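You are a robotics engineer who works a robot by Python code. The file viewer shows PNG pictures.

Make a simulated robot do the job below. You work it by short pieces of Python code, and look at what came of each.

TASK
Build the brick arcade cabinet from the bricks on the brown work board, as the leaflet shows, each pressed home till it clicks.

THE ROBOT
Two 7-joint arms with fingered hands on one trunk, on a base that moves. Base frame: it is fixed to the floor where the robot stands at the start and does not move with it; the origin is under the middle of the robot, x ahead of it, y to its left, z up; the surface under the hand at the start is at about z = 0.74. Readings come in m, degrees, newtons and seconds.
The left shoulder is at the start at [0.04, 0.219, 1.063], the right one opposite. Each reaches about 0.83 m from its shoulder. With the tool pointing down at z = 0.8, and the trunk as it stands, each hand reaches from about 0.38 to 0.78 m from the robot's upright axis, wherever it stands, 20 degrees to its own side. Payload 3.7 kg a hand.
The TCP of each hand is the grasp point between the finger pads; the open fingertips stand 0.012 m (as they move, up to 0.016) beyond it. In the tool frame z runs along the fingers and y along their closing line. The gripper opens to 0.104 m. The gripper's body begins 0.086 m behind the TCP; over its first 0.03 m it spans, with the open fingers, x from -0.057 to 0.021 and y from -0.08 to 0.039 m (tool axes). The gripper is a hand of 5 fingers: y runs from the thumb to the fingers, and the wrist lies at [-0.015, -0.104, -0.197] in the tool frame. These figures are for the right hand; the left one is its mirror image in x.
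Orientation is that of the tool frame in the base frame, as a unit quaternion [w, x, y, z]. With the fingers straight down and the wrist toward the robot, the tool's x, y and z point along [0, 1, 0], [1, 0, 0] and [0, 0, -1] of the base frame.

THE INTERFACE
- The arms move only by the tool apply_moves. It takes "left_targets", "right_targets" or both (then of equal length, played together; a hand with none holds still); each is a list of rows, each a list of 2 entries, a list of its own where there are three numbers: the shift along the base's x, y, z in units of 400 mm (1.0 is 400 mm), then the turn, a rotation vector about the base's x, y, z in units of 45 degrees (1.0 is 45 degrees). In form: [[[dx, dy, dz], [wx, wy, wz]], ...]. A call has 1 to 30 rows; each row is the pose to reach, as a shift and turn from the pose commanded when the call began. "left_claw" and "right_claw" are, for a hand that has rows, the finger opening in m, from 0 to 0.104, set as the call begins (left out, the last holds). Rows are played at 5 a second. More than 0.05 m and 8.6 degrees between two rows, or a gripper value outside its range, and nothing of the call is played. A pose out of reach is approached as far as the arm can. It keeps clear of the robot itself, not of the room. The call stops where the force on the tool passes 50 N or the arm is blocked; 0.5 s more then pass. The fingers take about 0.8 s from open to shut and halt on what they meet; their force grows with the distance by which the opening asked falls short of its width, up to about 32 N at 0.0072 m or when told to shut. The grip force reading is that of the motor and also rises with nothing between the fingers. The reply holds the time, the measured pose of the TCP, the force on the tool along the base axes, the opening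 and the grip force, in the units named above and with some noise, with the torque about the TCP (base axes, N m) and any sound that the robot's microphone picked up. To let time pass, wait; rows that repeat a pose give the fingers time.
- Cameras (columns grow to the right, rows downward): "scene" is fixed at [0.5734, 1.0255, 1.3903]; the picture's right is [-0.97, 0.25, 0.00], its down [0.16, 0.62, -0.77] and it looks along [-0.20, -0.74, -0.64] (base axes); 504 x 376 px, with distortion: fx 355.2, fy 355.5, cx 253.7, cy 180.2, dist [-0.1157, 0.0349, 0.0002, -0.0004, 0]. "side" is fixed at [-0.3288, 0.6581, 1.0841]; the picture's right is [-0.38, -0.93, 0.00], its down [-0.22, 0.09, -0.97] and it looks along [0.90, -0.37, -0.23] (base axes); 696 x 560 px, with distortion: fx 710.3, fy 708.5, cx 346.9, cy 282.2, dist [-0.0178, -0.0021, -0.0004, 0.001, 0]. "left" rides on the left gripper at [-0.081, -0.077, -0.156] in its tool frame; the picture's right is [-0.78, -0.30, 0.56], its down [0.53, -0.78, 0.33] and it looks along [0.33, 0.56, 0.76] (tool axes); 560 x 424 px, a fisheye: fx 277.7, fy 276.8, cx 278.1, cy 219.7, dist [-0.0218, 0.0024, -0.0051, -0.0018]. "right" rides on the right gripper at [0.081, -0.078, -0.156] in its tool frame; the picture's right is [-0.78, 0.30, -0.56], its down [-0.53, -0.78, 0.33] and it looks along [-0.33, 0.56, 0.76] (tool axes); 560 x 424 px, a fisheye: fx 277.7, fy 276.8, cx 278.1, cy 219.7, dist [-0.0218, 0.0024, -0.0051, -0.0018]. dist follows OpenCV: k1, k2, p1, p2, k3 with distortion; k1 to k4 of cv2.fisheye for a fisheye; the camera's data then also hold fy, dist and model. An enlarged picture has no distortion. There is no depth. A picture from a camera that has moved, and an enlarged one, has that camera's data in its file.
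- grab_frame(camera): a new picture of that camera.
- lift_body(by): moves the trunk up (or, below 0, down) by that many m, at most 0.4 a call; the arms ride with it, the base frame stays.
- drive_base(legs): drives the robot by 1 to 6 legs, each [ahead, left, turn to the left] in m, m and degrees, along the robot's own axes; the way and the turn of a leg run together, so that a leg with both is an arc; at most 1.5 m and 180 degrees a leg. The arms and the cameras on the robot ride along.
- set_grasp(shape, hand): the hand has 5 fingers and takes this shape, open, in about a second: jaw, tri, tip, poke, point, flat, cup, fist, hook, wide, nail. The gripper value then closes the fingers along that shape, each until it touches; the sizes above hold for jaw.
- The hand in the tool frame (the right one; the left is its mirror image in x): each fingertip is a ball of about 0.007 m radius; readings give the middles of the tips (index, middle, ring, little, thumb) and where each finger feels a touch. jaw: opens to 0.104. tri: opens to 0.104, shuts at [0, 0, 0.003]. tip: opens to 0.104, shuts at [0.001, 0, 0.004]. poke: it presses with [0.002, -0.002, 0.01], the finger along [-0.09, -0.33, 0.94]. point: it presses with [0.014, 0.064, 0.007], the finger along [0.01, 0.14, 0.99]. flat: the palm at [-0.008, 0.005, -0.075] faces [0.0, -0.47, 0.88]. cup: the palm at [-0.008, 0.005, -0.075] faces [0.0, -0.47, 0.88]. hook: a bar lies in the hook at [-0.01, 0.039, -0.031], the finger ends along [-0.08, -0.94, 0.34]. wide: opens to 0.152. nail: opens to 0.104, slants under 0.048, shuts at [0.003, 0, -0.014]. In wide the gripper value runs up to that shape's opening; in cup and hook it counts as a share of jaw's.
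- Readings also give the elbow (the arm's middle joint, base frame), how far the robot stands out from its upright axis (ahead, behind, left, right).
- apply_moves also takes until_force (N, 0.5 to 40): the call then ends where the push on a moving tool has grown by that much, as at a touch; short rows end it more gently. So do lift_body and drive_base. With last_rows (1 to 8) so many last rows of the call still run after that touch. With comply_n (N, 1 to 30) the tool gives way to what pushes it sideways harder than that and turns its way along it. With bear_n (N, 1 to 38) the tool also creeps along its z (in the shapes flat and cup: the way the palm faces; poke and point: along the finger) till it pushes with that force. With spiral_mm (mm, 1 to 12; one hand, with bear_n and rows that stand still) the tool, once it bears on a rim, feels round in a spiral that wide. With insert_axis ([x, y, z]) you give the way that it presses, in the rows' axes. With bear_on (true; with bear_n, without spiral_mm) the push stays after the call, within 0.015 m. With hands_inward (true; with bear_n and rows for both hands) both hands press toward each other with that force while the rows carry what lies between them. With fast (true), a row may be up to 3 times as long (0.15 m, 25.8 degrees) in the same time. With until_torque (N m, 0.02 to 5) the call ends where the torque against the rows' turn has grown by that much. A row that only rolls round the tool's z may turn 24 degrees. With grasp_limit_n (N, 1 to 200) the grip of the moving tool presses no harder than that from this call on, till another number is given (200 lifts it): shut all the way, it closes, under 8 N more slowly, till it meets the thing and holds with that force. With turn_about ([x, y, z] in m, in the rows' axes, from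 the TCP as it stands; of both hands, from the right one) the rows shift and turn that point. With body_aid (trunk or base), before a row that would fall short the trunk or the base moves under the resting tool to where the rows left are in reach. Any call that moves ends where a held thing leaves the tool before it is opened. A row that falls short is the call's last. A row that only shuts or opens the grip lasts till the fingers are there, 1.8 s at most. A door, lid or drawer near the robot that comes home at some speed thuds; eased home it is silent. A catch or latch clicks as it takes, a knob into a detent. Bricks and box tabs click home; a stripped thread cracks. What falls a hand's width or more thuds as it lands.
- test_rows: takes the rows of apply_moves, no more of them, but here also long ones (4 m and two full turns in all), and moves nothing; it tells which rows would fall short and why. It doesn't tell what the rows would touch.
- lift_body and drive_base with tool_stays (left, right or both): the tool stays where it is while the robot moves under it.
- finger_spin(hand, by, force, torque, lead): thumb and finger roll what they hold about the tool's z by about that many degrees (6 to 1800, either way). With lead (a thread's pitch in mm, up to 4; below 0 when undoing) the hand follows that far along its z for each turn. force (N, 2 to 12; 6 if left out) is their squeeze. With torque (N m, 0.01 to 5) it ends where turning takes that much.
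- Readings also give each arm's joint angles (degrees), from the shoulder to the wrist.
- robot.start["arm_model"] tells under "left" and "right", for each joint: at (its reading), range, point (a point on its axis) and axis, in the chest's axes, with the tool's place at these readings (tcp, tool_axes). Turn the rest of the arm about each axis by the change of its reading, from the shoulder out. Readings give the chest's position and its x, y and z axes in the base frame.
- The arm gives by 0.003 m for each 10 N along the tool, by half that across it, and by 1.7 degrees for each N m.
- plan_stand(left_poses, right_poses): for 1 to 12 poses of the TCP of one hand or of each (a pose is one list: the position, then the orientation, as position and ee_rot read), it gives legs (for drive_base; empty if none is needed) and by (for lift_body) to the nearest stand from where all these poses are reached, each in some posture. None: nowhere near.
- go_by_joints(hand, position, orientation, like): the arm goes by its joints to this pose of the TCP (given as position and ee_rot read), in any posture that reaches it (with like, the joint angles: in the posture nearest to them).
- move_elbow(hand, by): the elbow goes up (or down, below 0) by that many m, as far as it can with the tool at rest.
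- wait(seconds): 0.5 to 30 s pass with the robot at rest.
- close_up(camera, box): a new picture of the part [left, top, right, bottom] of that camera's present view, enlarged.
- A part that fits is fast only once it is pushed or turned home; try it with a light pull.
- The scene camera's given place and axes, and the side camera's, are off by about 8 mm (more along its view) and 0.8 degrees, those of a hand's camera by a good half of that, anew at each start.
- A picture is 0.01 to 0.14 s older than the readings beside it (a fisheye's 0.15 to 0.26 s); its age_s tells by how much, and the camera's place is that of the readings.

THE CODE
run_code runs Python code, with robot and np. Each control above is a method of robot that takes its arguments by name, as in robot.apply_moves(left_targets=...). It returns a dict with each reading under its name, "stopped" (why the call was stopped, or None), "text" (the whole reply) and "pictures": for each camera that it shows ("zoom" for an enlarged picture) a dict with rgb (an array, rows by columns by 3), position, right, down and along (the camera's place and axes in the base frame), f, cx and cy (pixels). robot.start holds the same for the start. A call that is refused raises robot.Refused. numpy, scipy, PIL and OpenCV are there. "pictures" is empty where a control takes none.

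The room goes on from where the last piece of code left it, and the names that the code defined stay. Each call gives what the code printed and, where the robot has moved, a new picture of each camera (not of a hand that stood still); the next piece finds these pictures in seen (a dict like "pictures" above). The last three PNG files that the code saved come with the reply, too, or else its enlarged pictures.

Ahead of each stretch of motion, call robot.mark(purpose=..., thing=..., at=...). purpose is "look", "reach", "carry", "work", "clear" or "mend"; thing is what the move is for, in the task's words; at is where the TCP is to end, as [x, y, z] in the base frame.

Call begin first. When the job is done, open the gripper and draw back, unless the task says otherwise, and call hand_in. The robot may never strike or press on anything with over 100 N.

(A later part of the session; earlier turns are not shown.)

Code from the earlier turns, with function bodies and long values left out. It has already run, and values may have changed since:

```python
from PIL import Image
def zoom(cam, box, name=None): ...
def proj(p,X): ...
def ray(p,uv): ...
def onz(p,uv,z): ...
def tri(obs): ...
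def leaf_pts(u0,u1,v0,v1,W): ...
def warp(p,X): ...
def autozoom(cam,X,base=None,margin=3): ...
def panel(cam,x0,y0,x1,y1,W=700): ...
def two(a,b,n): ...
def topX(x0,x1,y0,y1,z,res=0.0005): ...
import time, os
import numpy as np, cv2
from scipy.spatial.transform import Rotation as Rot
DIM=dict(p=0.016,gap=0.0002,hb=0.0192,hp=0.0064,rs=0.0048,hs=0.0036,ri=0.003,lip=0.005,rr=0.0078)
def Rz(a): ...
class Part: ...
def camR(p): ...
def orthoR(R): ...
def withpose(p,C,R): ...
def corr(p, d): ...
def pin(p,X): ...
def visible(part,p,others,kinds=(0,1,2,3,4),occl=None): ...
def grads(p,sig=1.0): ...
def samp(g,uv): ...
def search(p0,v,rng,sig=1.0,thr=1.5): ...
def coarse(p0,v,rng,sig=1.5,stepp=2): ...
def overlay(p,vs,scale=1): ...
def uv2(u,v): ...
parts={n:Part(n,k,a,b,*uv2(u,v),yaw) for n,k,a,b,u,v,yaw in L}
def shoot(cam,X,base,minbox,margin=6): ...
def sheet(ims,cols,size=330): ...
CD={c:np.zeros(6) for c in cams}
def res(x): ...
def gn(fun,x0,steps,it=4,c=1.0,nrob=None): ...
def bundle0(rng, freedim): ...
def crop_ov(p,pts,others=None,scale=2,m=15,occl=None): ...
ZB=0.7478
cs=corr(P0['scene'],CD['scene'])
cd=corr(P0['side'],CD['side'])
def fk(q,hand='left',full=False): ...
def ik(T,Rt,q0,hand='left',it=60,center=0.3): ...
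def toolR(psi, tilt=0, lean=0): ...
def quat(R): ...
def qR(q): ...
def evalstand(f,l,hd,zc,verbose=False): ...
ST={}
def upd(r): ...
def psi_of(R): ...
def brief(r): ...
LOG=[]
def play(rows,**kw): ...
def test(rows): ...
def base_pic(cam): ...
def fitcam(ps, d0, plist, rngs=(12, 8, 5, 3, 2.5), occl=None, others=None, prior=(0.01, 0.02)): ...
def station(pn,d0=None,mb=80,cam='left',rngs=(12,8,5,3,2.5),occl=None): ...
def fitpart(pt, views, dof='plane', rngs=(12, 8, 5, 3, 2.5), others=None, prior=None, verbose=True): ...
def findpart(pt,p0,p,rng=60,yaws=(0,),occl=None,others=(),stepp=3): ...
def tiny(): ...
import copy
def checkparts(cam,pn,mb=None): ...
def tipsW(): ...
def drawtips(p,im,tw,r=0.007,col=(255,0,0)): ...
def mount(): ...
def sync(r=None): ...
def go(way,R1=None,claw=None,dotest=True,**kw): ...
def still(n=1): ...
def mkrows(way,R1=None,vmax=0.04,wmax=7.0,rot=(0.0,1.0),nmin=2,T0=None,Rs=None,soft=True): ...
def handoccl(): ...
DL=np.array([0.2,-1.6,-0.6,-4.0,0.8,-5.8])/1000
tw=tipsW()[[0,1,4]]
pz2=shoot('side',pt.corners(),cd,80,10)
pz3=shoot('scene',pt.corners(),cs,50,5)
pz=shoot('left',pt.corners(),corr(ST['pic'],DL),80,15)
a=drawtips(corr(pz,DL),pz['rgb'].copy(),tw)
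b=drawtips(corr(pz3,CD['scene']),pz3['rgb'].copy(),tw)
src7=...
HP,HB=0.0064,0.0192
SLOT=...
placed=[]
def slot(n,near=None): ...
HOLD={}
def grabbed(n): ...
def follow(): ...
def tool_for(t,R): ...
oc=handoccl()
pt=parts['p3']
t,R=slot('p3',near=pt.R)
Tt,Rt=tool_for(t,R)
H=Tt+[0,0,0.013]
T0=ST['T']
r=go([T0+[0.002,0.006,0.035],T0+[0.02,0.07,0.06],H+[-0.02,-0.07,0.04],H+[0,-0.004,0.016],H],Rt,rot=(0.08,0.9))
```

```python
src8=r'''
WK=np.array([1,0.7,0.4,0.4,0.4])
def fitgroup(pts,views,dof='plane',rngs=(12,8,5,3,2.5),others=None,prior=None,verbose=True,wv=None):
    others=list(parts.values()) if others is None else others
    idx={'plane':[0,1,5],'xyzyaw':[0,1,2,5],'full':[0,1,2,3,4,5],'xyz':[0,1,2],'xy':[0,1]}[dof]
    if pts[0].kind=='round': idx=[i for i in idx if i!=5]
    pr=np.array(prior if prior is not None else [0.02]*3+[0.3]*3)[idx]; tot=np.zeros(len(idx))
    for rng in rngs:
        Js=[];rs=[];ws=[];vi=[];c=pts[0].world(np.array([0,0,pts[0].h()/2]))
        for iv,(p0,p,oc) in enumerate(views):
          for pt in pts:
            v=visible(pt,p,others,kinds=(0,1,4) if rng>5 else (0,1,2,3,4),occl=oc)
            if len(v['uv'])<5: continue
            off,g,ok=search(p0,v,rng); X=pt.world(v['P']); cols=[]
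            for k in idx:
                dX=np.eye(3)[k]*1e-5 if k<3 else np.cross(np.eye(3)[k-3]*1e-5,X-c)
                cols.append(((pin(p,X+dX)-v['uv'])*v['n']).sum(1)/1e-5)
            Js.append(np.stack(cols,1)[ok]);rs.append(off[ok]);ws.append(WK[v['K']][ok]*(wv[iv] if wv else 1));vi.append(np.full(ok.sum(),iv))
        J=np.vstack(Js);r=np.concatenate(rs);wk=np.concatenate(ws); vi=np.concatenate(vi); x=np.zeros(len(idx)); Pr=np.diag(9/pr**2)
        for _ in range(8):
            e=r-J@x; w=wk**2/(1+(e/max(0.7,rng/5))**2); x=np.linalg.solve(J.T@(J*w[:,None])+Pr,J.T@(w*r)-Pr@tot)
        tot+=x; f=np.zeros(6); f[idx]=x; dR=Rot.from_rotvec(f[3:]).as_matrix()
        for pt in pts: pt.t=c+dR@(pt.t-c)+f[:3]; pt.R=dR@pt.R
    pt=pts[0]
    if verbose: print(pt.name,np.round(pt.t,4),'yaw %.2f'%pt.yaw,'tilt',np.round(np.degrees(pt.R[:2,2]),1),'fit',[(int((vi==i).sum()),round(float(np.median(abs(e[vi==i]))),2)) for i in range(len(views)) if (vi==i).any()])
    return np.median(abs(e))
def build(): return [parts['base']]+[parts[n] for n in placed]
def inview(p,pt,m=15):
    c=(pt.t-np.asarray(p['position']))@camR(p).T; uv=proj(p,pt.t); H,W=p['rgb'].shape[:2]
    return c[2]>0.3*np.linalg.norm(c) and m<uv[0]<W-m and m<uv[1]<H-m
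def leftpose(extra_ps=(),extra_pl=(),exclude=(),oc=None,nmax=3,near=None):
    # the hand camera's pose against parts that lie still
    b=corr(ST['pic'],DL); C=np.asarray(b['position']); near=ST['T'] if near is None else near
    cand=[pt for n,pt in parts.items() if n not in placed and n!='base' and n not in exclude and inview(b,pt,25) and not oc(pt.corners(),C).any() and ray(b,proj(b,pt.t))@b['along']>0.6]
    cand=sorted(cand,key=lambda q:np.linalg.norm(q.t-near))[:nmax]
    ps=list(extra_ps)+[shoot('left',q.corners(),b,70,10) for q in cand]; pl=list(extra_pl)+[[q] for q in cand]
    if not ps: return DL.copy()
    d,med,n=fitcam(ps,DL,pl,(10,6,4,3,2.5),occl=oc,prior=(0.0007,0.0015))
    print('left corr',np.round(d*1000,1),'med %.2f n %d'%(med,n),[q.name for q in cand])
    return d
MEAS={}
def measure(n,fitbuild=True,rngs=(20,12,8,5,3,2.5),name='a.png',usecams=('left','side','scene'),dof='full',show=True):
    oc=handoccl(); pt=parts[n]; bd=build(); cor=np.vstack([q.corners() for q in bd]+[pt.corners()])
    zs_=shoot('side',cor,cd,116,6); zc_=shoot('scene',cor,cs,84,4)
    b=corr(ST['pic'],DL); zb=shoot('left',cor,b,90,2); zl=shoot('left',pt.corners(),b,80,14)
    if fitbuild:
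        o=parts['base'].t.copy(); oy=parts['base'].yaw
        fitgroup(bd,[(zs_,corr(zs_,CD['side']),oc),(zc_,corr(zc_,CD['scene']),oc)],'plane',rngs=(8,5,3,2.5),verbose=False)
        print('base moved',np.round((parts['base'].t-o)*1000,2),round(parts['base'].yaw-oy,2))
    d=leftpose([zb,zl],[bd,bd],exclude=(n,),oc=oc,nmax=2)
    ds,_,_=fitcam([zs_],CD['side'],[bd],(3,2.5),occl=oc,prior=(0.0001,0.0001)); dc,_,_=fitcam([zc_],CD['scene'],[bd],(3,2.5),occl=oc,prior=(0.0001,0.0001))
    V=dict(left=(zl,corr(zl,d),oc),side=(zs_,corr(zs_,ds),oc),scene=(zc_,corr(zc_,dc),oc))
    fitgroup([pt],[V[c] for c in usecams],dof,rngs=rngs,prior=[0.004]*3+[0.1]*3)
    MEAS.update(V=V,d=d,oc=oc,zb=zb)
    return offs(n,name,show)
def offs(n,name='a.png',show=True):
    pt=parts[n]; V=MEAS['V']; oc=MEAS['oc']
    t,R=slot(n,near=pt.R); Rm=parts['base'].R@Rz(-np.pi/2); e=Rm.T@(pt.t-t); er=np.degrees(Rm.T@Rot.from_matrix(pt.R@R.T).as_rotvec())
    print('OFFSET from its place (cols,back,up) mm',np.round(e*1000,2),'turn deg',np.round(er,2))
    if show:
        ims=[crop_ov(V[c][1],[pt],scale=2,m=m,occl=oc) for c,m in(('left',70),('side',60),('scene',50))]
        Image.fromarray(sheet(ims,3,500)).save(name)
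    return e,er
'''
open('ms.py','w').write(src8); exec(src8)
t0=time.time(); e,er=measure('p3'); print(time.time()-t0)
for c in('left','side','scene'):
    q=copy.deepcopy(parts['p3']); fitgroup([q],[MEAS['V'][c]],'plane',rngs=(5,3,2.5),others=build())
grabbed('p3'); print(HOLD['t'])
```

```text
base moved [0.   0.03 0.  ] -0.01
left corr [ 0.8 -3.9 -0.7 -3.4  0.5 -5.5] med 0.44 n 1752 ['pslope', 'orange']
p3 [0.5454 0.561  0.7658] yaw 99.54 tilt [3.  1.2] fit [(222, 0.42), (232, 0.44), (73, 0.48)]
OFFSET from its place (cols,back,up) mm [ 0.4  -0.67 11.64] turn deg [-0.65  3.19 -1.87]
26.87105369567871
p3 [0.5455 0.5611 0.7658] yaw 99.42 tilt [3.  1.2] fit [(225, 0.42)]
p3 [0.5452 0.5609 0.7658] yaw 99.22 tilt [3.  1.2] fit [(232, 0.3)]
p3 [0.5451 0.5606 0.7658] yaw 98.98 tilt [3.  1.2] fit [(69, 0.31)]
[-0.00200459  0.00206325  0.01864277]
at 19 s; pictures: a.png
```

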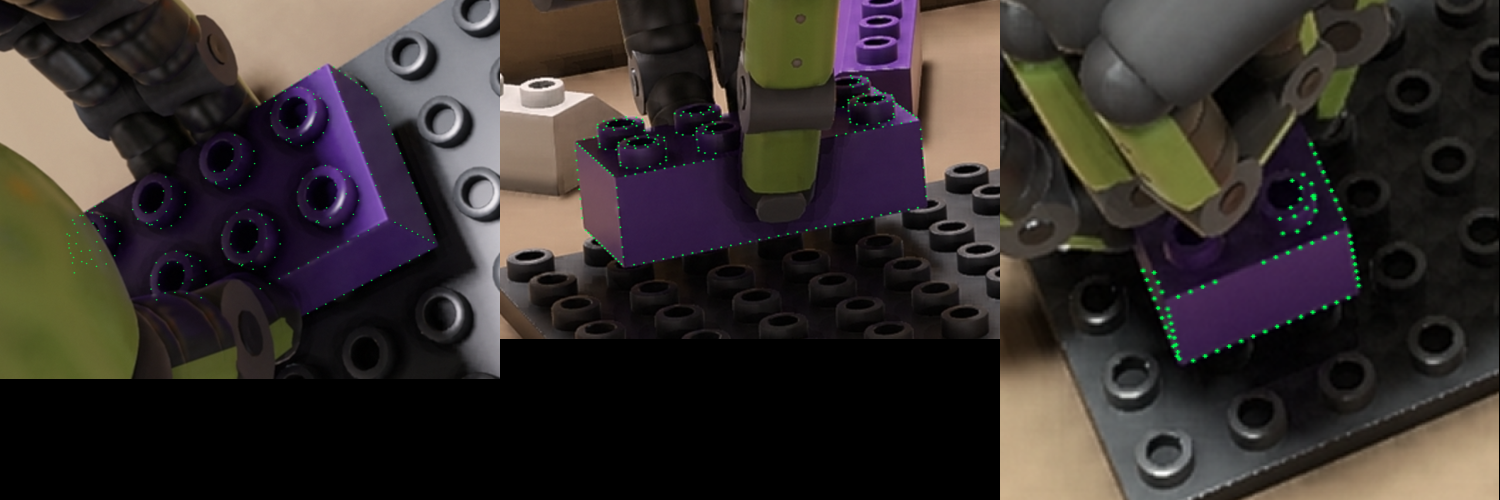

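```python
def approach(n,h,vmax=0.004,**kw):
    grabbed(n); t,R=slot(n,near=parts[n].R); Tt,Rt=tool_for(t+[0,0,h],R)
    dz=ST['T'][2]-Tt[2]
    way=[Tt+[0,0,dz*0.4],Tt] if dz>0.003 else [Tt]
    r=go(way,Rt,vmax=vmax,wmax=2.0,rot=(0,0.7),**kw); follow(); return r
r=approach('p3',0.0056)
e,er=measure('p3',rngs=(10,6,4,3,2.5))
```

```text
t 20.3 T [0.5432, 0.562, 0.7784] psi 12.6 z [0.054 0.023] F [0.3, -0.6, 0.0] M [-0.03, -0.01, 0.03] w 0.0153 g 19.4 q [-14, 98, -32, 95, 26, -19, 90] stop None ["left joints allow a turn about the tool's z of: [60.0, -180.0]"] [('left_touch', [[-0.0079, 0.0137, 0.0035], [0.0057, 0.0137, 0.0074], None, None, [-0.001, -0.0165, 0.0027]])]
   cam-derived T [0.543  0.5618 0.7794] err mm [ 1.6 -0.9  1.1] roterr [0.23 0.07 0.01] elbow [0.2237, 0.5807, 1.1778]
base moved [ 0.   -0.02  0.  ] 0.01
left corr [ 0.1 -2.7 -2.1 -1.4  1.2 -6.4] med 0.41 n 1719 ['pslope', 'orange']
p3 [0.5454 0.5608 0.7604] yaw 103.67 tilt [-0.1  0.3] fit [(192, 0.7), (198, 0.82), (79, 0.62)]
OFFSET from its place (cols,back,up) mm [ 0.39 -0.8   6.19] turn deg [-0.29 -0.07  2.27]
at 20 s; pictures: scene, left, side, a.png
```

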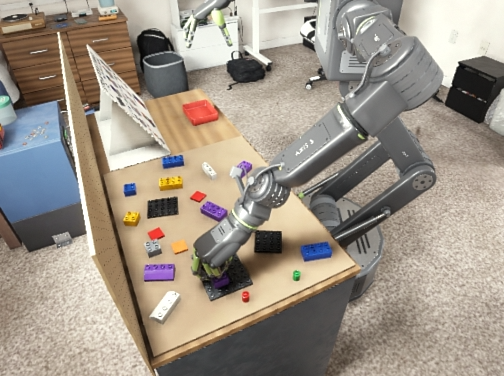

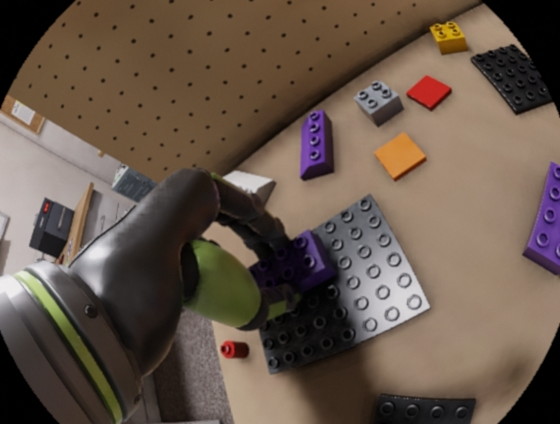

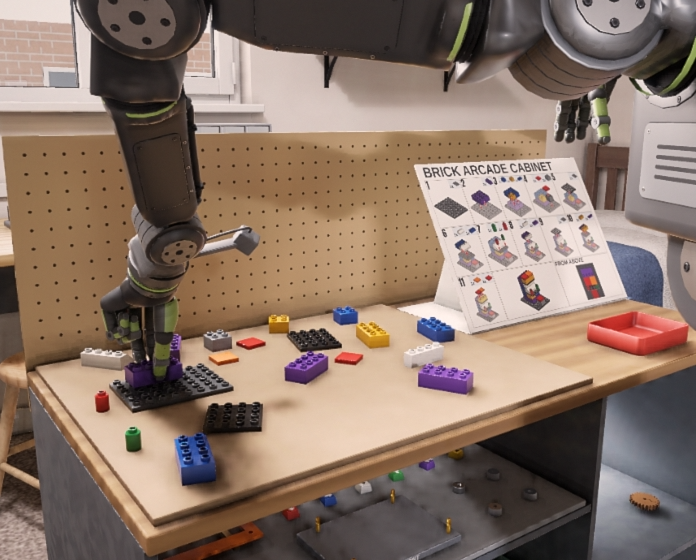

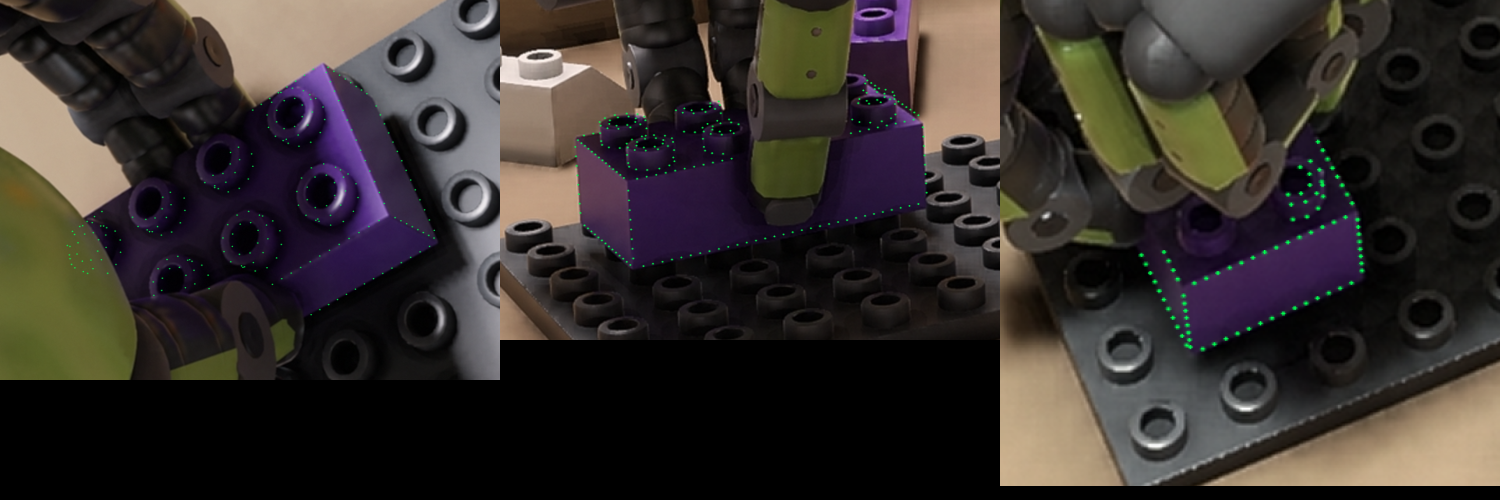

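```python
def each(n,dof='plane'):
    for c in('left','side','scene'):
        q=copy.deepcopy(parts[n]); print(c,MEAS['V'][c][0]['age_s'],end=' '); fitgroup([q],[MEAS['V'][c]],dof,rngs=(8,5,3,2.5),others=build(),prior=[0.001]*3+[0.1]*3)
each('p3'); each('p3','full')
print(r['left_fingertips'],LOG[-2]['left_fingertips'])
r=upd(robot.wait(seconds=0.6)); brief(r); sync(); print(r['left_fingertips'],ST['T'])
e,er=measure('p3',rngs=(10,6,4,3,2.5)); each('p3')
```

```text
left 0.21 p3 [0.5457 0.5609 0.7604] yaw 103.20 tilt [-0.1  0.3] fit [(208, 0.61)]
side 0.04 p3 [0.5452 0.5609 0.7604] yaw 103.44 tilt [-0.1  0.3] fit [(199, 0.72)]
scene 0.029 p3 [0.5452 0.5606 0.7604] yaw 103.65 tilt [-0.1  0.3] fit [(79, 0.33)]
left 0.21 p3 [0.5456 0.5611 0.7609] yaw 103.17 tilt [-0.2 -0.6] fit [(216, 0.62)]
side 0.04 p3 [0.5452 0.561  0.7598] yaw 103.17 tilt [ 0.1 -0.6] fit [(225, 0.32)]
scene 0.029 p3 [0.5452 0.5611 0.7604] yaw 103.54 tilt [-0.2 -0.6] fit [(79, 0.28)]
[[-0.0074, 0.0151, 0.0038], [0.0078, 0.0148, 0.0046], [0.0254, -0.0041, -0.0649], [0.0371, -0.0053, -0.0713], [-0.0008, -0.0194, 0.0035]] [[-0.0074, 0.0151, 0.0038], [0.0069, 0.0162, 0.0052], [0.0254, -0.0041, -0.0649], [0.0371, -0.0053, -0.0713], [0.0004, -0.0191, 0.0033]]
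t 20.9 T [0.5433, 0.5621, 0.7786] psi 12.6 z [0.056 0.025] F [0.2, 0.2, 0.7] M [0.02, -0.01, 0.01] w 0.0153 g 20.3 q [-14, 98, -32, 95, 26, -19, 90] stop None [] [('left_mean force', [-0.23, 0.16, -0.08]), ('left_touch', [[-0.0076, 0.0145, 0.0041], [0.0054, 0.0141, 0.0074], None, None, [-0.0014, -0.0168, 0.0028]])]
[[-0.0074, 0.0151, 0.0038], [0.0078, 0.0148, 0.0046], [0.0254, -0.0041, -0.0649], [0.0371, -0.0053, -0.0713], [-0.0008, -0.0194, 0.0035]] [0.54319847 0.56186682 0.77966036]
base moved [-0.  0.  0.] 0.0
left corr [ 0.9 -2.  -0.7 -3.   1.2 -6.3] med 0.42 n 1743 ['pslope', 'orange']
p3 [0.5451 0.5611 0.7601] yaw 103.45 tilt [ 0.2 -0.7] fit [(218, 0.48), (222, 0.37), (81, 0.25)]
OFFSET from its place (cols,back,up) mm [ 0.14 -0.49  5.88] turn deg [0.7  0.02 2.04]
left 0.212 p3 [0.5451 0.5611 0.7601] yaw 103.67 tilt [ 0.2 -0.7] fit [(215, 0.45)]
side 0.043 p3 [0.5451 0.5611 0.7601] yaw 103.23 tilt [ 0.2 -0.7] fit [(225, 0.31)]
scene 0.031 p3 [0.5451 0.5609 0.7601] yaw 103.24 tilt [ 0.2 -0.7] fit [(81, 0.26)]
at 21 s; pictures: scene, side, a.png
```

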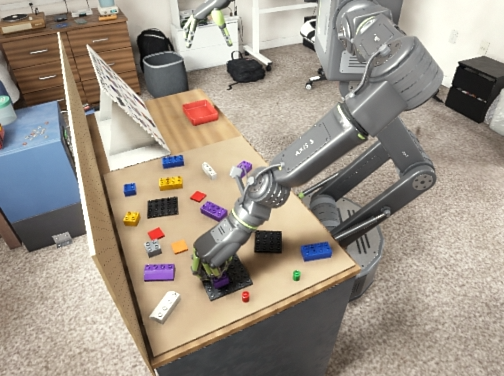

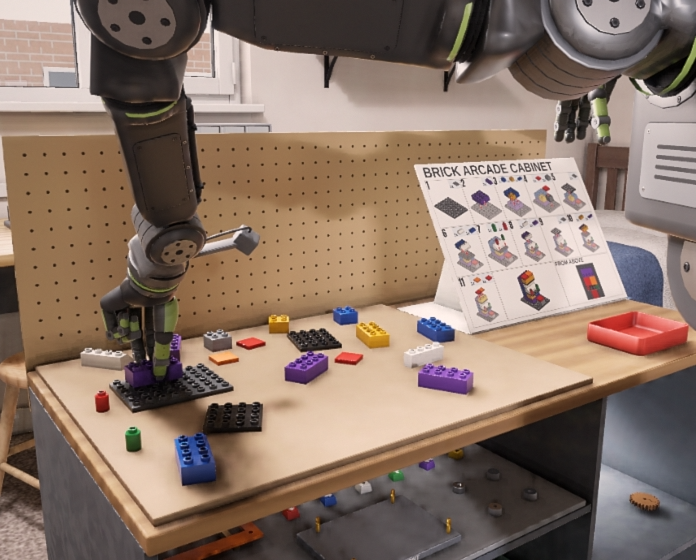

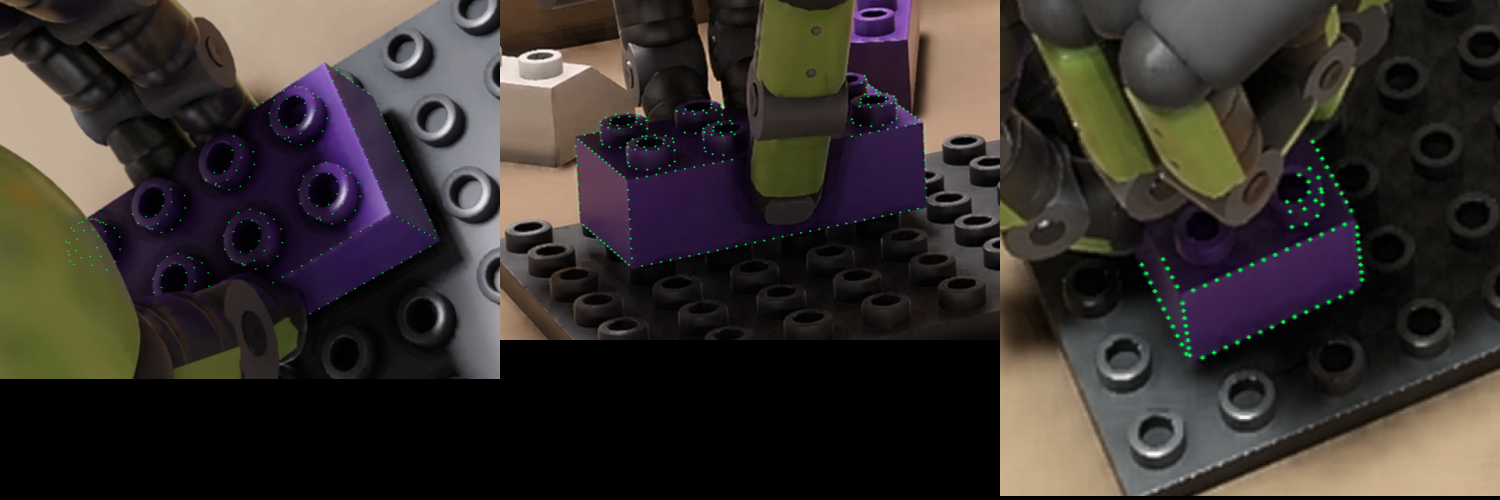

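```python
def pressrows(n,beyond,h1=0.0046,step=0.0015,fix=True):
    grabbed(n); t,R=slot(n,near=parts[n].R); Tt,Rt=tool_for(t,R)
    d=Tt-ST['T']; rv=np.degrees(Rot.from_matrix(Rt@ST['R'].T).as_rotvec())/45
    if not fix: d[:2]=0; rv=rv*0
    h0=-d[2]; h1=min(h1,h0)
    rows=[[[d[0]*u/0.4,d[1]*u/0.4,-(h0-h1)*w/0.4],(rv*u).tolist()] for u,w in((0.6,0.3),(1,0.7),(1,1.0))]
    m=int(np.ceil((h1+beyond)/step))
    for i in range(1,m+1): rows.append([[d[0]/0.4,d[1]/0.4,(-(h0-h1)-(h1+beyond)*i/m)/0.4],rv.tolist()])
    return rows,Tt
rows,Tt=pressrows('p3',0.005)
robot.mark(purpose='work',thing='first purple 2x4 brick',at=Tt.round(4).tolist())
r=play(rows,until_force=22); sync(r); print(ST['T'],Tt,r['left_fingertips'])
parts['p3'].t,parts['p3'].R=slot('p3',near=parts['p3'].R); parts['p3'].t=parts['p3'].t+[0,0,0.001]
e,er=measure('p3',rngs=(20,12,8,5,3,2.5),usecams=('side','scene'))
```

```text
t 23.2 T [0.5442, 0.565, 0.7732] psi 10.6 z [0.064 0.014] F [2.5, 2.2, 13.1] M [0.01, -0.2, 0.03] w 0.0159 g 19.7 q [-15, 96, -32, 93, 25, -16, 88] stop None ["left joints allow a turn about the tool's z of: [50.0, -170.0]"] []
[0.54485869 0.56266956 0.7732972 ] [0.54294098 0.56262548 0.77376388] [[-0.008, 0.0162, 0.0036], [0.0088, 0.0146, 0.004], [0.025, -0.0042, -0.0655], [0.0378, -0.0058, -0.071], [0.0001, -0.0191, 0.0032]]
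base moved [2.33 1.32 0.  ] -0.06
left corr [-0.2 -2.7 -2.  -4.6  1.1 -4.2] med 0.43 n 1760 ['pslope', 'orange']
p3 [0.5471 0.5628 0.7566] yaw 101.10 tilt [-2.6 -1.1] fit [(219, 0.25), (71, 0.39)]
OFFSET from its place (cols,back,up) mm [-0.19  0.    2.43] turn deg [ 0.56 -2.8  -0.26]
at 23 s; pictures: scene, left, side, a.png
```

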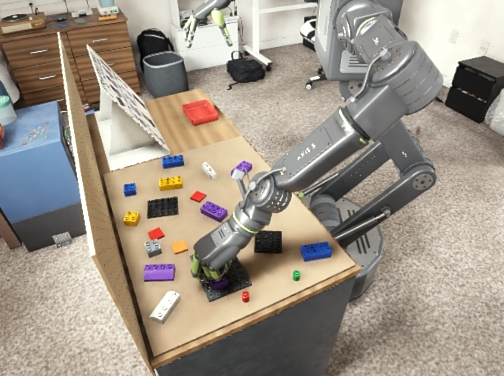

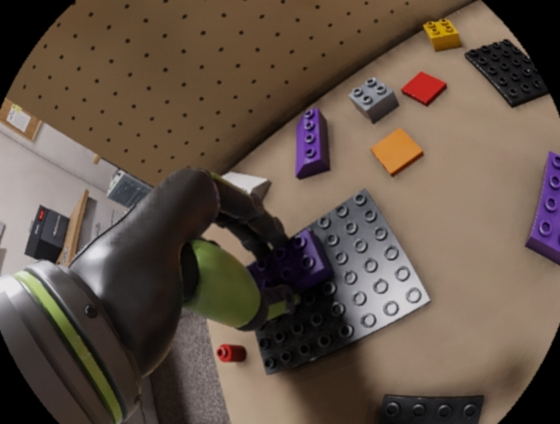

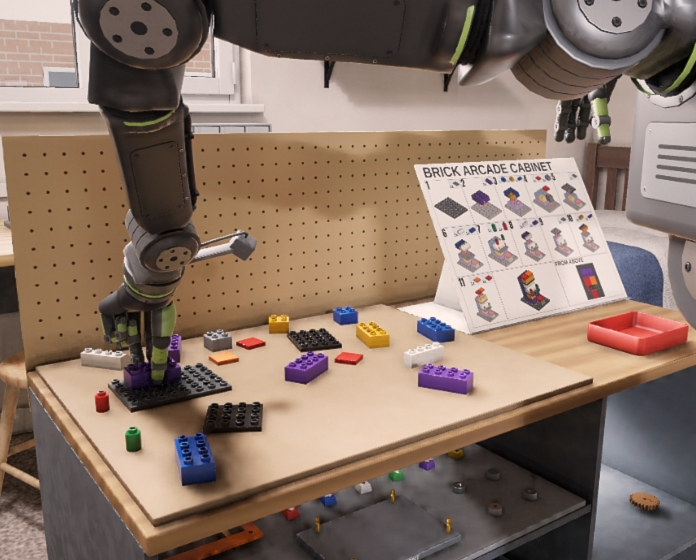

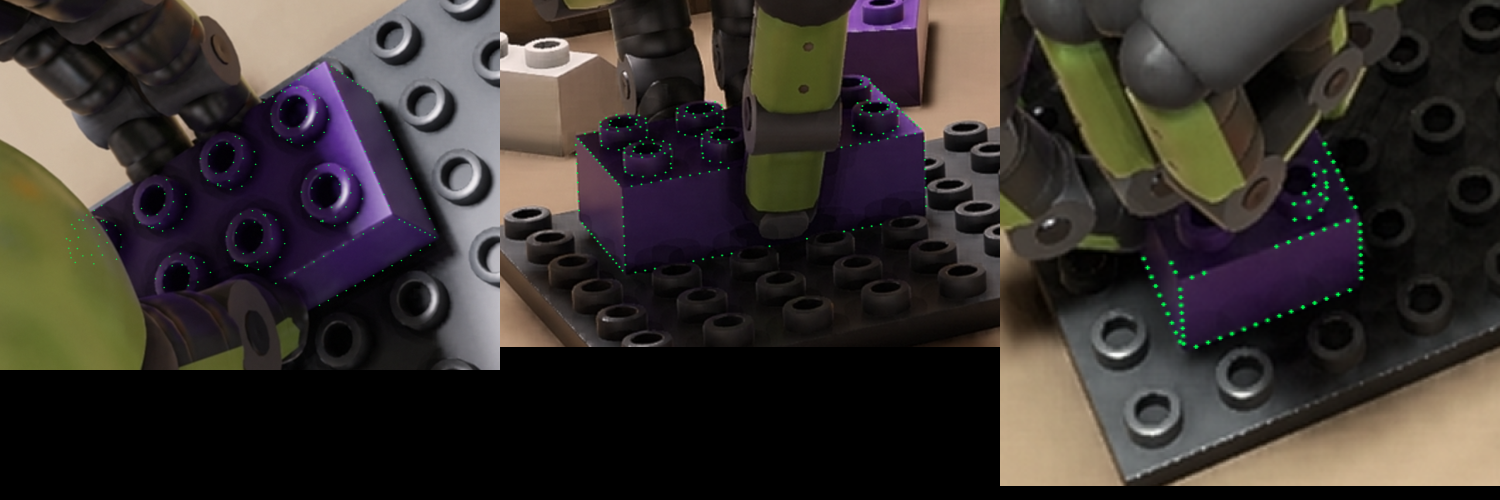

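```python
rows=[[[-0.0002*i/0.4,-0.0001*i/0.4,-0.0013*i/0.4],[0,0,0]] for i in range(1,6)]
r=play(rows,left_claw=0.0,grasp_limit_n=32,until_force=20); sync(r); print(ST['T'],r['left_fingertips'])
parts['p3'].t,parts['p3'].R=slot('p3',near=parts['p3'].R); parts['p3'].t=parts['p3'].t+[0,0,0.001]
e,er=measure('p3',rngs=(20,12,8,5,3,2.5),usecams=('side','scene'))
```

```text
t 24.7 T [0.5449, 0.5642, 0.7689] psi 10.3 z [0.068 0.016] F [0.7, 2.2, 15.2] M [-0.08, -0.33, -0.09] w 0.0104 g 31.6 q [-15, 95, -31, 92, 25, -16, 87] stop None ["left joints allow a turn about the tool's z of: [50.0, -170.0]"] []
[0.54464784 0.56404228 0.76741331] [[-0.0042, 0.0125, 0.0042], [0.0098, 0.0146, 0.0045], [0.025, -0.0042, -0.0655], [0.0385, -0.0058, -0.0704], [0.0063, -0.0191, 0.0033]]
base moved [-0.17  0.02  0.  ] -0.06
left corr [ 0.2 -1.7 -1.7 -3.2  0.2 -5.3] med 0.99 n 592 ['pslope', 'orange']
p3 [0.546  0.5632 0.7542] yaw 94.73 tilt [ 7.6 -0.7] fit [(117, 0.81), (30, 0.92)]
OFFSET from its place (cols,back,up) mm [-0.96  0.56 -0.03] turn deg [ 1.74  7.45 -6.46]
at 25 s; pictures: scene, left, side, a.png
```

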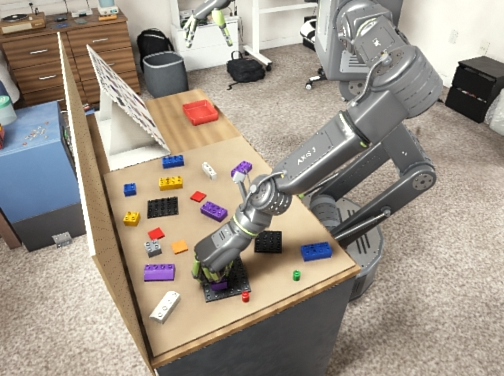

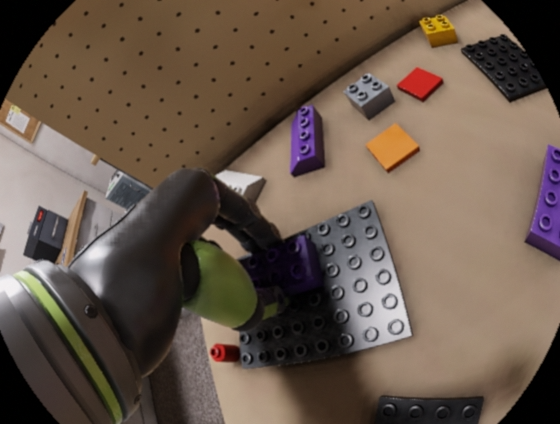

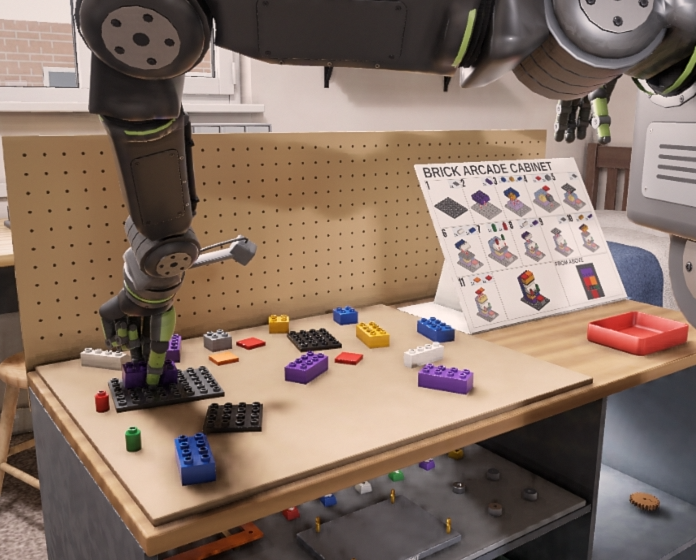

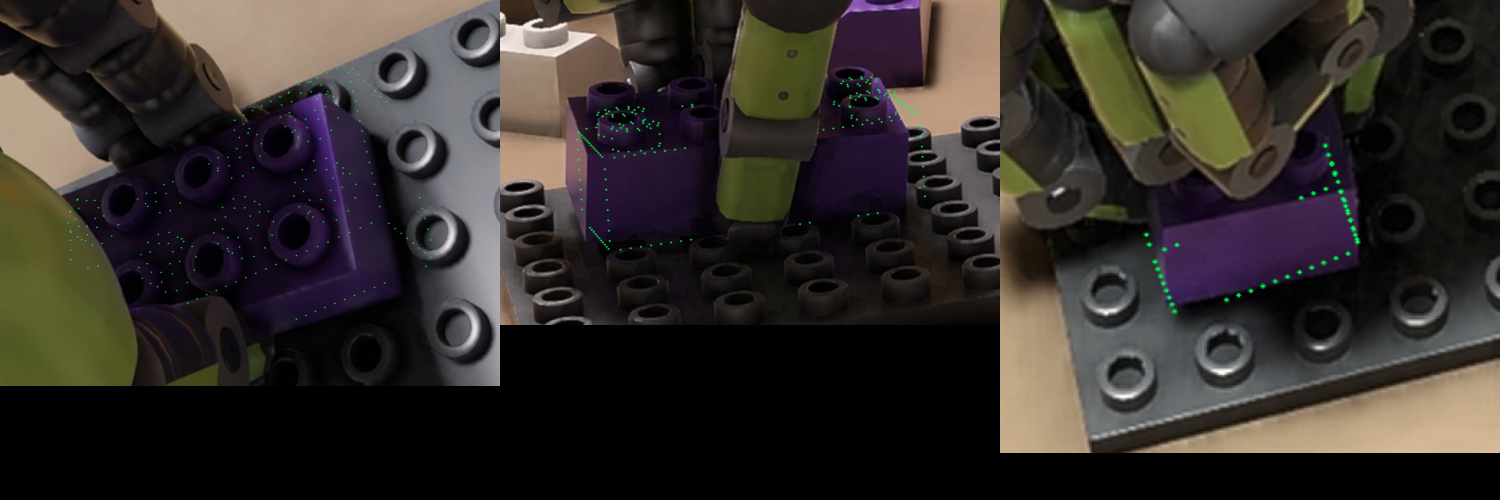

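```python
oc=handoccl(); b=parts['base']
zs_=shoot('side',b.corners(),cd,130,15); zc_=shoot('scene',b.corners(),cs,84,8)
print(findpart(b,zc_,corr(zc_,CD['scene']),24,yaws=range(-16,3,2),occl=oc,others=[parts['p3']]))
fitgroup([b],[(zs_,corr(zs_,CD['side']),oc),(zc_,corr(zc_,CD['scene']),oc)],'plane')
parts['p3'].t,parts['p3'].R=slot('p3',near=parts['p3'].R); parts['p3'].t=parts['p3'].t+[0,0,0.002]
e,er=measure('p3',rngs=(20,12,8,5,3,2.5),usecams=('side','scene','left'))
checkparts('side',['rred'])
Image.fromarray(overlay(zs_,[visible(q,corr(zs_,CD['side']),parts.values(),occl=oc) for q in(b,parts['p3'])])).save('b.png')
```

```text
(np.float64(2.8251258209258885), -10, array([12,  9]))
base [0.5301 0.5504 0.7478] yaw 91.64 tilt [0. 0.] fit [(1148, 0.37), (672, 0.32)]
base moved [ 0.02 -0.03  0.  ] -0.0
left corr [ 0.6 -3.4 -0.9 -6.1 -0.2 -9. ] med 1.01 n 834 ['pslope', 'orange']
p3 [0.545  0.5669 0.758 ] yaw 90.72 tilt [-0.  -1.5] fit [(160, 0.98), (45, 1.09), (187, 0.84)]
OFFSET from its place (cols,back,up) mm [-0.63  0.11  3.77] turn deg [ 1.49 -0.08 -0.91]
rred [-0.5  0. ] 0.0 med 0.32 |
at 25 s; pictures: a.png, b.png
```

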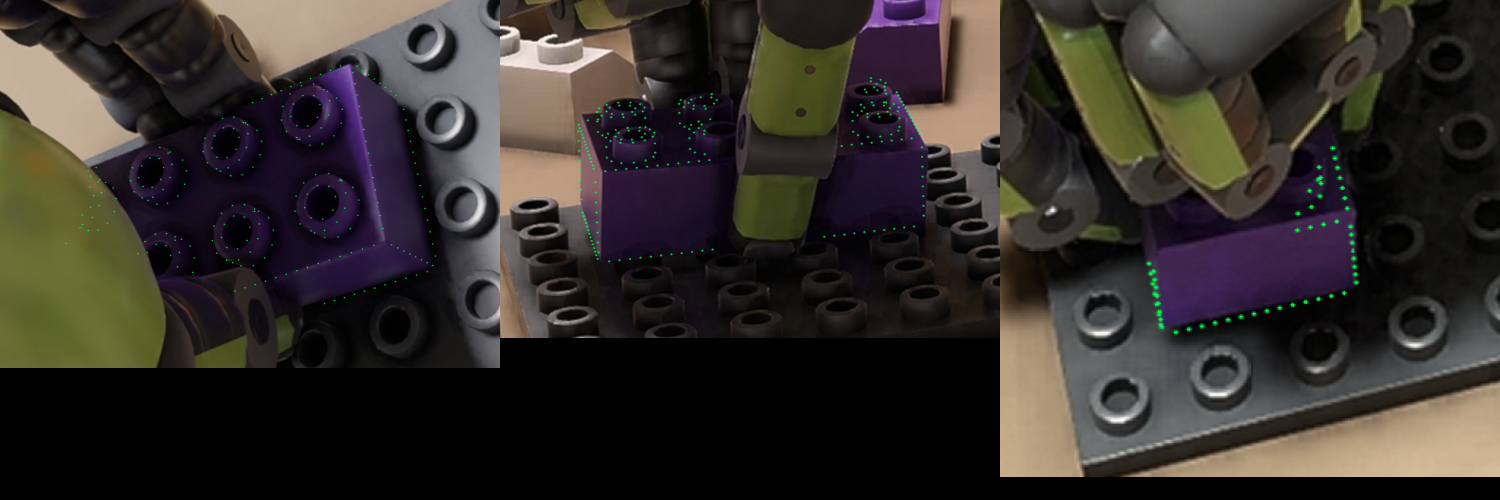

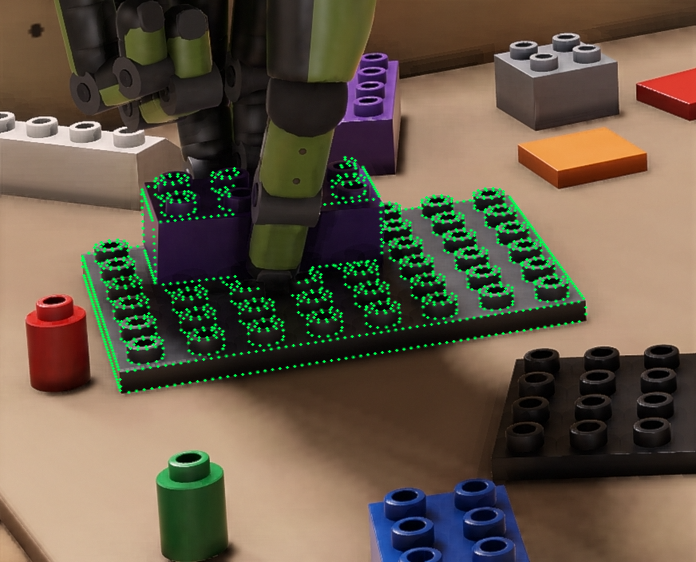

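```python
robot.mark(purpose='work',thing='first purple 2x4 brick (press from above)',at=[0.546,0.566,0.79])
r=play([[[0.0008/0.4,0.0005/0.4,0.002/0.4],[0,0,0]],[[0.0015/0.4,0.001/0.4,0.0045/0.4],[0,0,0]]],grasp_limit_n=10); sync(r); print(ST['T'],r['left_fingertips'])
r=play([[[0,0,0.0005/0.4],[0,0,0]]],left_claw=0.042); sync(r); print(ST['T'],r['left_fingertips'])
t,R=slot('p3')
r=go([t+[0,0,0.044]],toolR(parts['base'].yaw-90),vmax=0.012,rot=(0.4,1))
parts['p3'].t,parts['p3'].R=slot('p3',near=parts['p3'].R); parts['p3'].t=parts['p3'].t+[0,0,0.002]
e,er=measure('p3',rngs=(20,12,8,5,3,2.5),usecams=('side','scene','left'))
```

```text
t 25.6 T [0.5457, 0.5647, 0.7698] psi 10.4 z [0.063 0.007] F [1.6, 0.4, 5.5] M [0.06, 0.16, -0.03] w 0.0124 g 11.3 q [-15, 96, -30, 92, 27, -16, 86] stop None ["left joints allow a turn about the tool's z of: [50.0, -170.0]"] [('left_touch', [[-0.0084, 0.0124, 0.0034], [0.0093, 0.016, 0.0052], None, None, [0.0048, -0.0179, 0.0038]])]
[0.54539535 0.56316781 0.77000205] [[-0.0097, 0.013, 0.0042], [0.0097, 0.0167, 0.0057], [0.0254, -0.0047, -0.066], [0.0385, -0.0058, -0.0704], [0.0049, -0.0199, 0.0029]]
t 28.2 T [0.5423, 0.5651, 0.7682] psi 10.7 z [0.053 0.008] F [-0.4, 0.6, 4.6] M [-0.03, 0.13, -0.01] w 0.0424 g 0.1 q [-16, 96, -30, 92, 28, -16, 86] stop None ["left joints allow a turn about the tool's z of: [50.0, -170.0]"] []
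[0.54218654 0.56349177 0.77012501] [[-0.0085, 0.0287, 0.0044], [0.0089, 0.0282, 0.0041], [0.0254, -0.0076, -0.0556], [0.0371, -0.0087, -0.0626], [-0.0007, -0.0278, 0.0028]]
t 29.5 T [0.5454, 0.5675, 0.7956] psi 1.3 z [ 0.006 -0.003] F [0.1, -0.1, 0.0] M [0.05, 0.01, 0.01] w 0.0425 g 0.1 q [-28, 107, -26, 89, 38, -2, 80] stop None ["left joints allow a turn about the tool's z of: [50.0, -170.0]"] []
   cam-derived T [0.5449 0.5676 0.7954] err mm [-0.7  0.9 -2.8] roterr [ 0.02 -0.27 -0.52] elbow [0.2518, 0.5659, 1.2187]
base moved [-0.19 -0.18  0.  ] 0.12
left corr [ 0.2 -2.6 -1.7 -3.8  0.6 -7.6] med 0.96 n 827 ['pslope', 'orange']
p3 [0.5412 0.5657 0.7564] yaw 92.22 tilt [7.7 1.8] fit [(153, 1.09), (111, 0.94), (117, 0.65)]
OFFSET from its place (cols,back,up) mm [-4.24 -0.85  2.22] turn deg [-1.56  7.8   0.36]
at 30 s; pictures: scene, left, side, a.png
```

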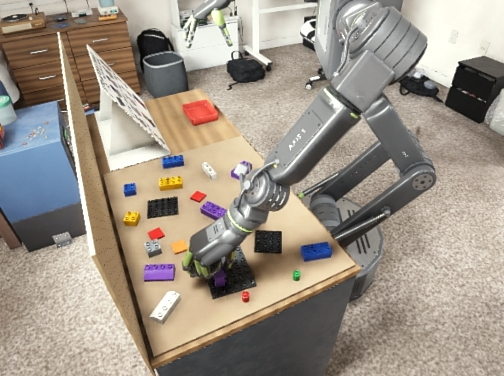

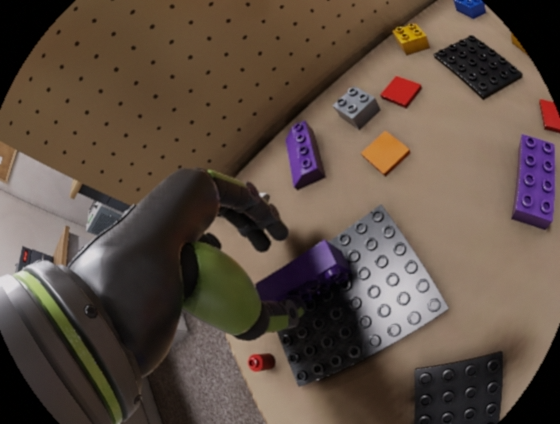

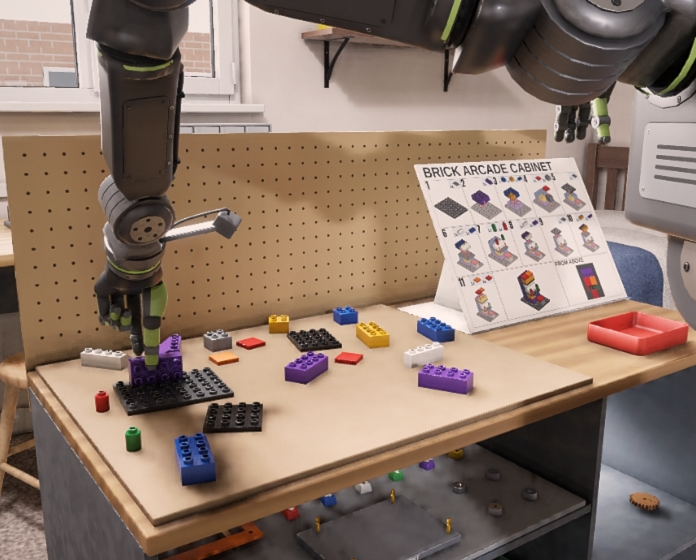

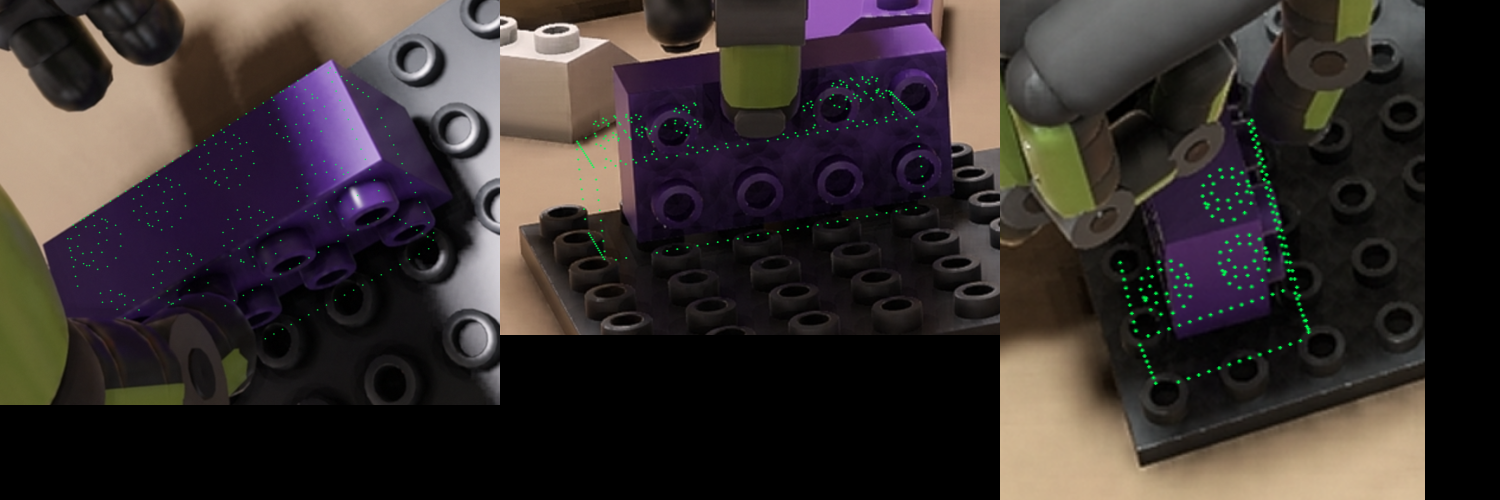

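```python
pt=parts['p3']; V=MEAS['V']; oc=MEAS['oc']
pt.R=Rz(np.radians(2))@np.array([[0,0,-1],[1,0,0],[0,-1,0.]]); print(np.linalg.det(pt.R))
pt.t=np.array([0.557,0.562,ZB+HP+0.0042+0.0157])
best=None
for dx in(-0.004,0,0.004):
  for dy in(-0.004,0,0.004):
    q=copy.deepcopy(pt); q.t=q.t+[dx,dy,0]
    m=fitgroup([q],[V['side'],V['scene'],V['left']],'full',rngs=(30,20,12,8,5,3),others=[parts['base']],verbose=False,prior=[0.004]*3+[0.1]*3)
    if best is None or m<best[0]: best=(m,q)
print(best[0],best[1].t,best[1].R.round(3)); pt.t,pt.R=best[1].t,best[1].R
offs('p3')
ctr=pt.world(np.array([0,0,0.0095])); print(ctr)
ch=np.array(ST['chest position']); Rb=np.array(ST['chest axes']).T
def ikw(T,R,q0=None):
    q,e,P=ik(Rb.T@(np.asarray(T)-ch),Rb.T@R,q0 if q0 is not None else ST['left_joint angles'])
    return round(e*1000,1),q.round().astype(int).tolist(),(Rb@P[3]+ch).round(2).tolist(),(Rb@P[5]+ch).round(2).tolist()
for a in(45,-45): print(a,toolR(-88,a)[:,2].round(2),ikw(ctr,toolR(-88,a)))
for psi in(-60,-40,-20,0):
  for a in(-45,): print(psi,a,toolR(psi,a)[:,2].round(2),ikw([0.42,0.36,0.765],toolR(psi,a)))
```

```text
1.0000000000000002
0.6134697284207129 [0.54996532 0.55930968 0.77482556] [[-0.048  0.015 -0.999]
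 [ 0.999 -0.005 -0.048]
 [-0.006 -1.    -0.015]]
OFFSET from its place (cols,back,up) mm [ 4.3  -7.47 20.64] turn deg [  0.55 -90.86   1.04]
[0.54047748 0.55885087 0.77468301]
45 [ 0.71  0.02 -0.71] (np.float64(0.0), [7, 89, -57, 69, 14, 46, -3], [0.21, 0.59, 1.13], [0.41, 0.66, 0.92])
-45 [-0.71 -0.02 -0.71] (np.float64(401.2), [-65, 124, 1, 20, 16, 110, 64], [0.35, 0.49, 1.21], [0.58, 0.67, 1.2])
-60 -45 [-0.61 -0.35 -0.71] (np.float64(168.0), [-65, 125, 2, 76, 24, 68, 81], [0.35, 0.49, 1.21], [0.54, 0.51, 0.99])
-40 -45 [-0.45 -0.54 -0.71] (np.float64(111.2), [-65, 115, 1, 84, 32, 56, 83], [0.32, 0.53, 1.19], [0.47, 0.53, 0.94])
-20 -45 [-0.24 -0.66 -0.71] (np.float64(0.0), [4, 89, -58, 95, 12, 34, 101], [0.21, 0.59, 1.13], [0.37, 0.54, 0.89])
0 -45 [ 0.   -0.71 -0.71] (np.float64(0.0), [2, 93, -66, 107, 66, 27, 59], [0.21, 0.59, 1.16], [0.32, 0.51, 0.89])
at 30 s; pictures: a.png
```

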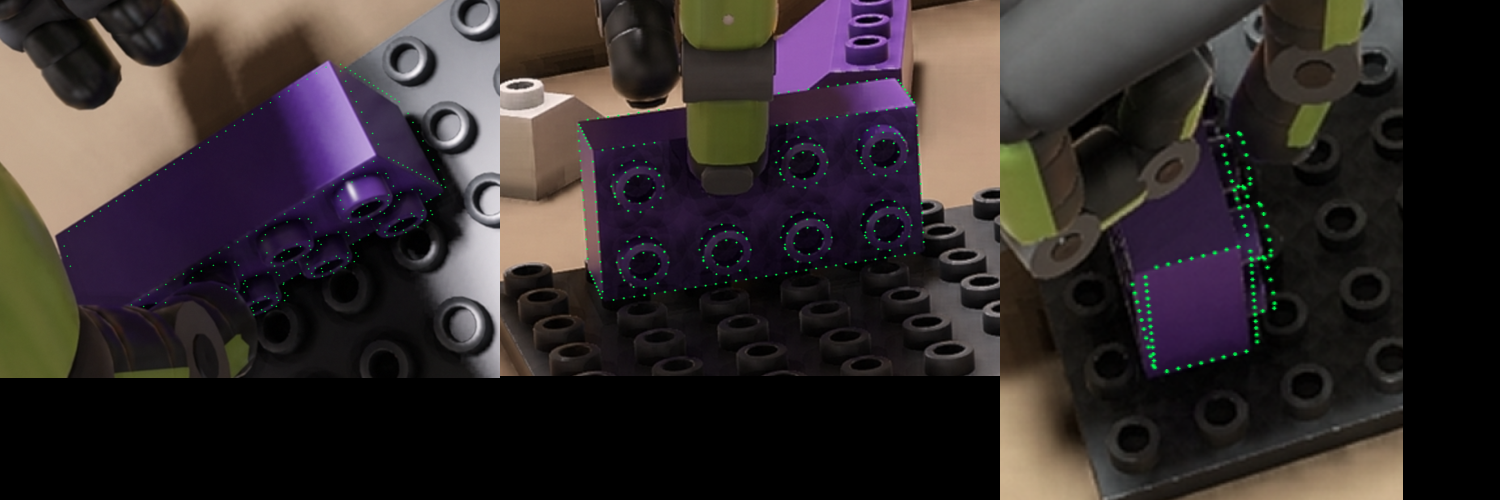

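```python
pt=parts['p3']; psi_b=np.degrees(np.arctan2(pt.R[1,0],pt.R[0,0]))-180
Rg=toolR(psi_b,48); pinch=pt.world(np.array([0,-0.001,0.011])); g=pinch-Rg@np.array([0,0,0.0035]); print(psi_b,g)
robot.mark(purpose='mend',thing='first purple 2x4 brick (lying on its side)',at=g.round(4).tolist())
T0=ST['T'].copy()
r=go([T0+[0,0,0.03]],None,vmax=0.02)
r=upd(robot.set_grasp(shape='tip',hand='left')); sync(); print(r['left_fingertips'])
pre=g-Rg[:,2]*0.02+[0,0,0.012]
r=go([pre+[0.004,0.003,0.022],pre],Rg,claw=0.084,rot=(0,0.8)); print(r['left_fingertips'] if r else '')
```

```text
-87.23621343114655 [0.53636616 0.55865779 0.77800233]
t 30.8 T [0.546, 0.5677, 0.8266] psi 1.3 z [ 0.007 -0.001] F [-1.5, 0.1, 0.5] M [0.04, 0.02, -0.01] w 0.0425 g 0.0 q [-24, 112, -32, 92, 40, 1, 81] stop None ["left joints allow a turn about the tool's z of: [60.0, -120.0]"] []
   cam-derived T [0.5465 0.5667 0.8259] err mm [ 1.5 -1.   0.5] roterr None elbow [0.2532, 0.554, 1.2504]
[[-0.0002, 0.0585, 0.002], [0.0091, -0.0035, -0.0443], [0.0254, -0.0076, -0.0556], [0.0357, -0.0083, -0.0616], [-0.0012, -0.0588, 0.0021]]
t 36.3 T [0.52, 0.5598, 0.8027] psi -86.8 z [0.738 0.041] F [0.5, 0.0, -0.1] M [0.02, 0.0, 0.02] w 0.0828 g 0.0 q [57, 96, -107, 79, 18, 43, -8] stop None ["left joints allow a turn about the tool's z of: [160.0, -150.0]"] []
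   cam-derived T [0.5207 0.5592 0.8008] err mm [-0.8  1.3 -2.6] roterr [-0.17  0.21  0.38] elbow [0.1847, 0.5925, 1.158]
[[-0.0004, 0.0499, 0.0043], [0.0089, -0.0041, -0.0467], [0.0254, -0.0076, -0.0556], [0.0367, -0.0076, -0.0611], [-0.0006, -0.0503, 0.0026]]
at 36 s; pictures: scene, left, side
```

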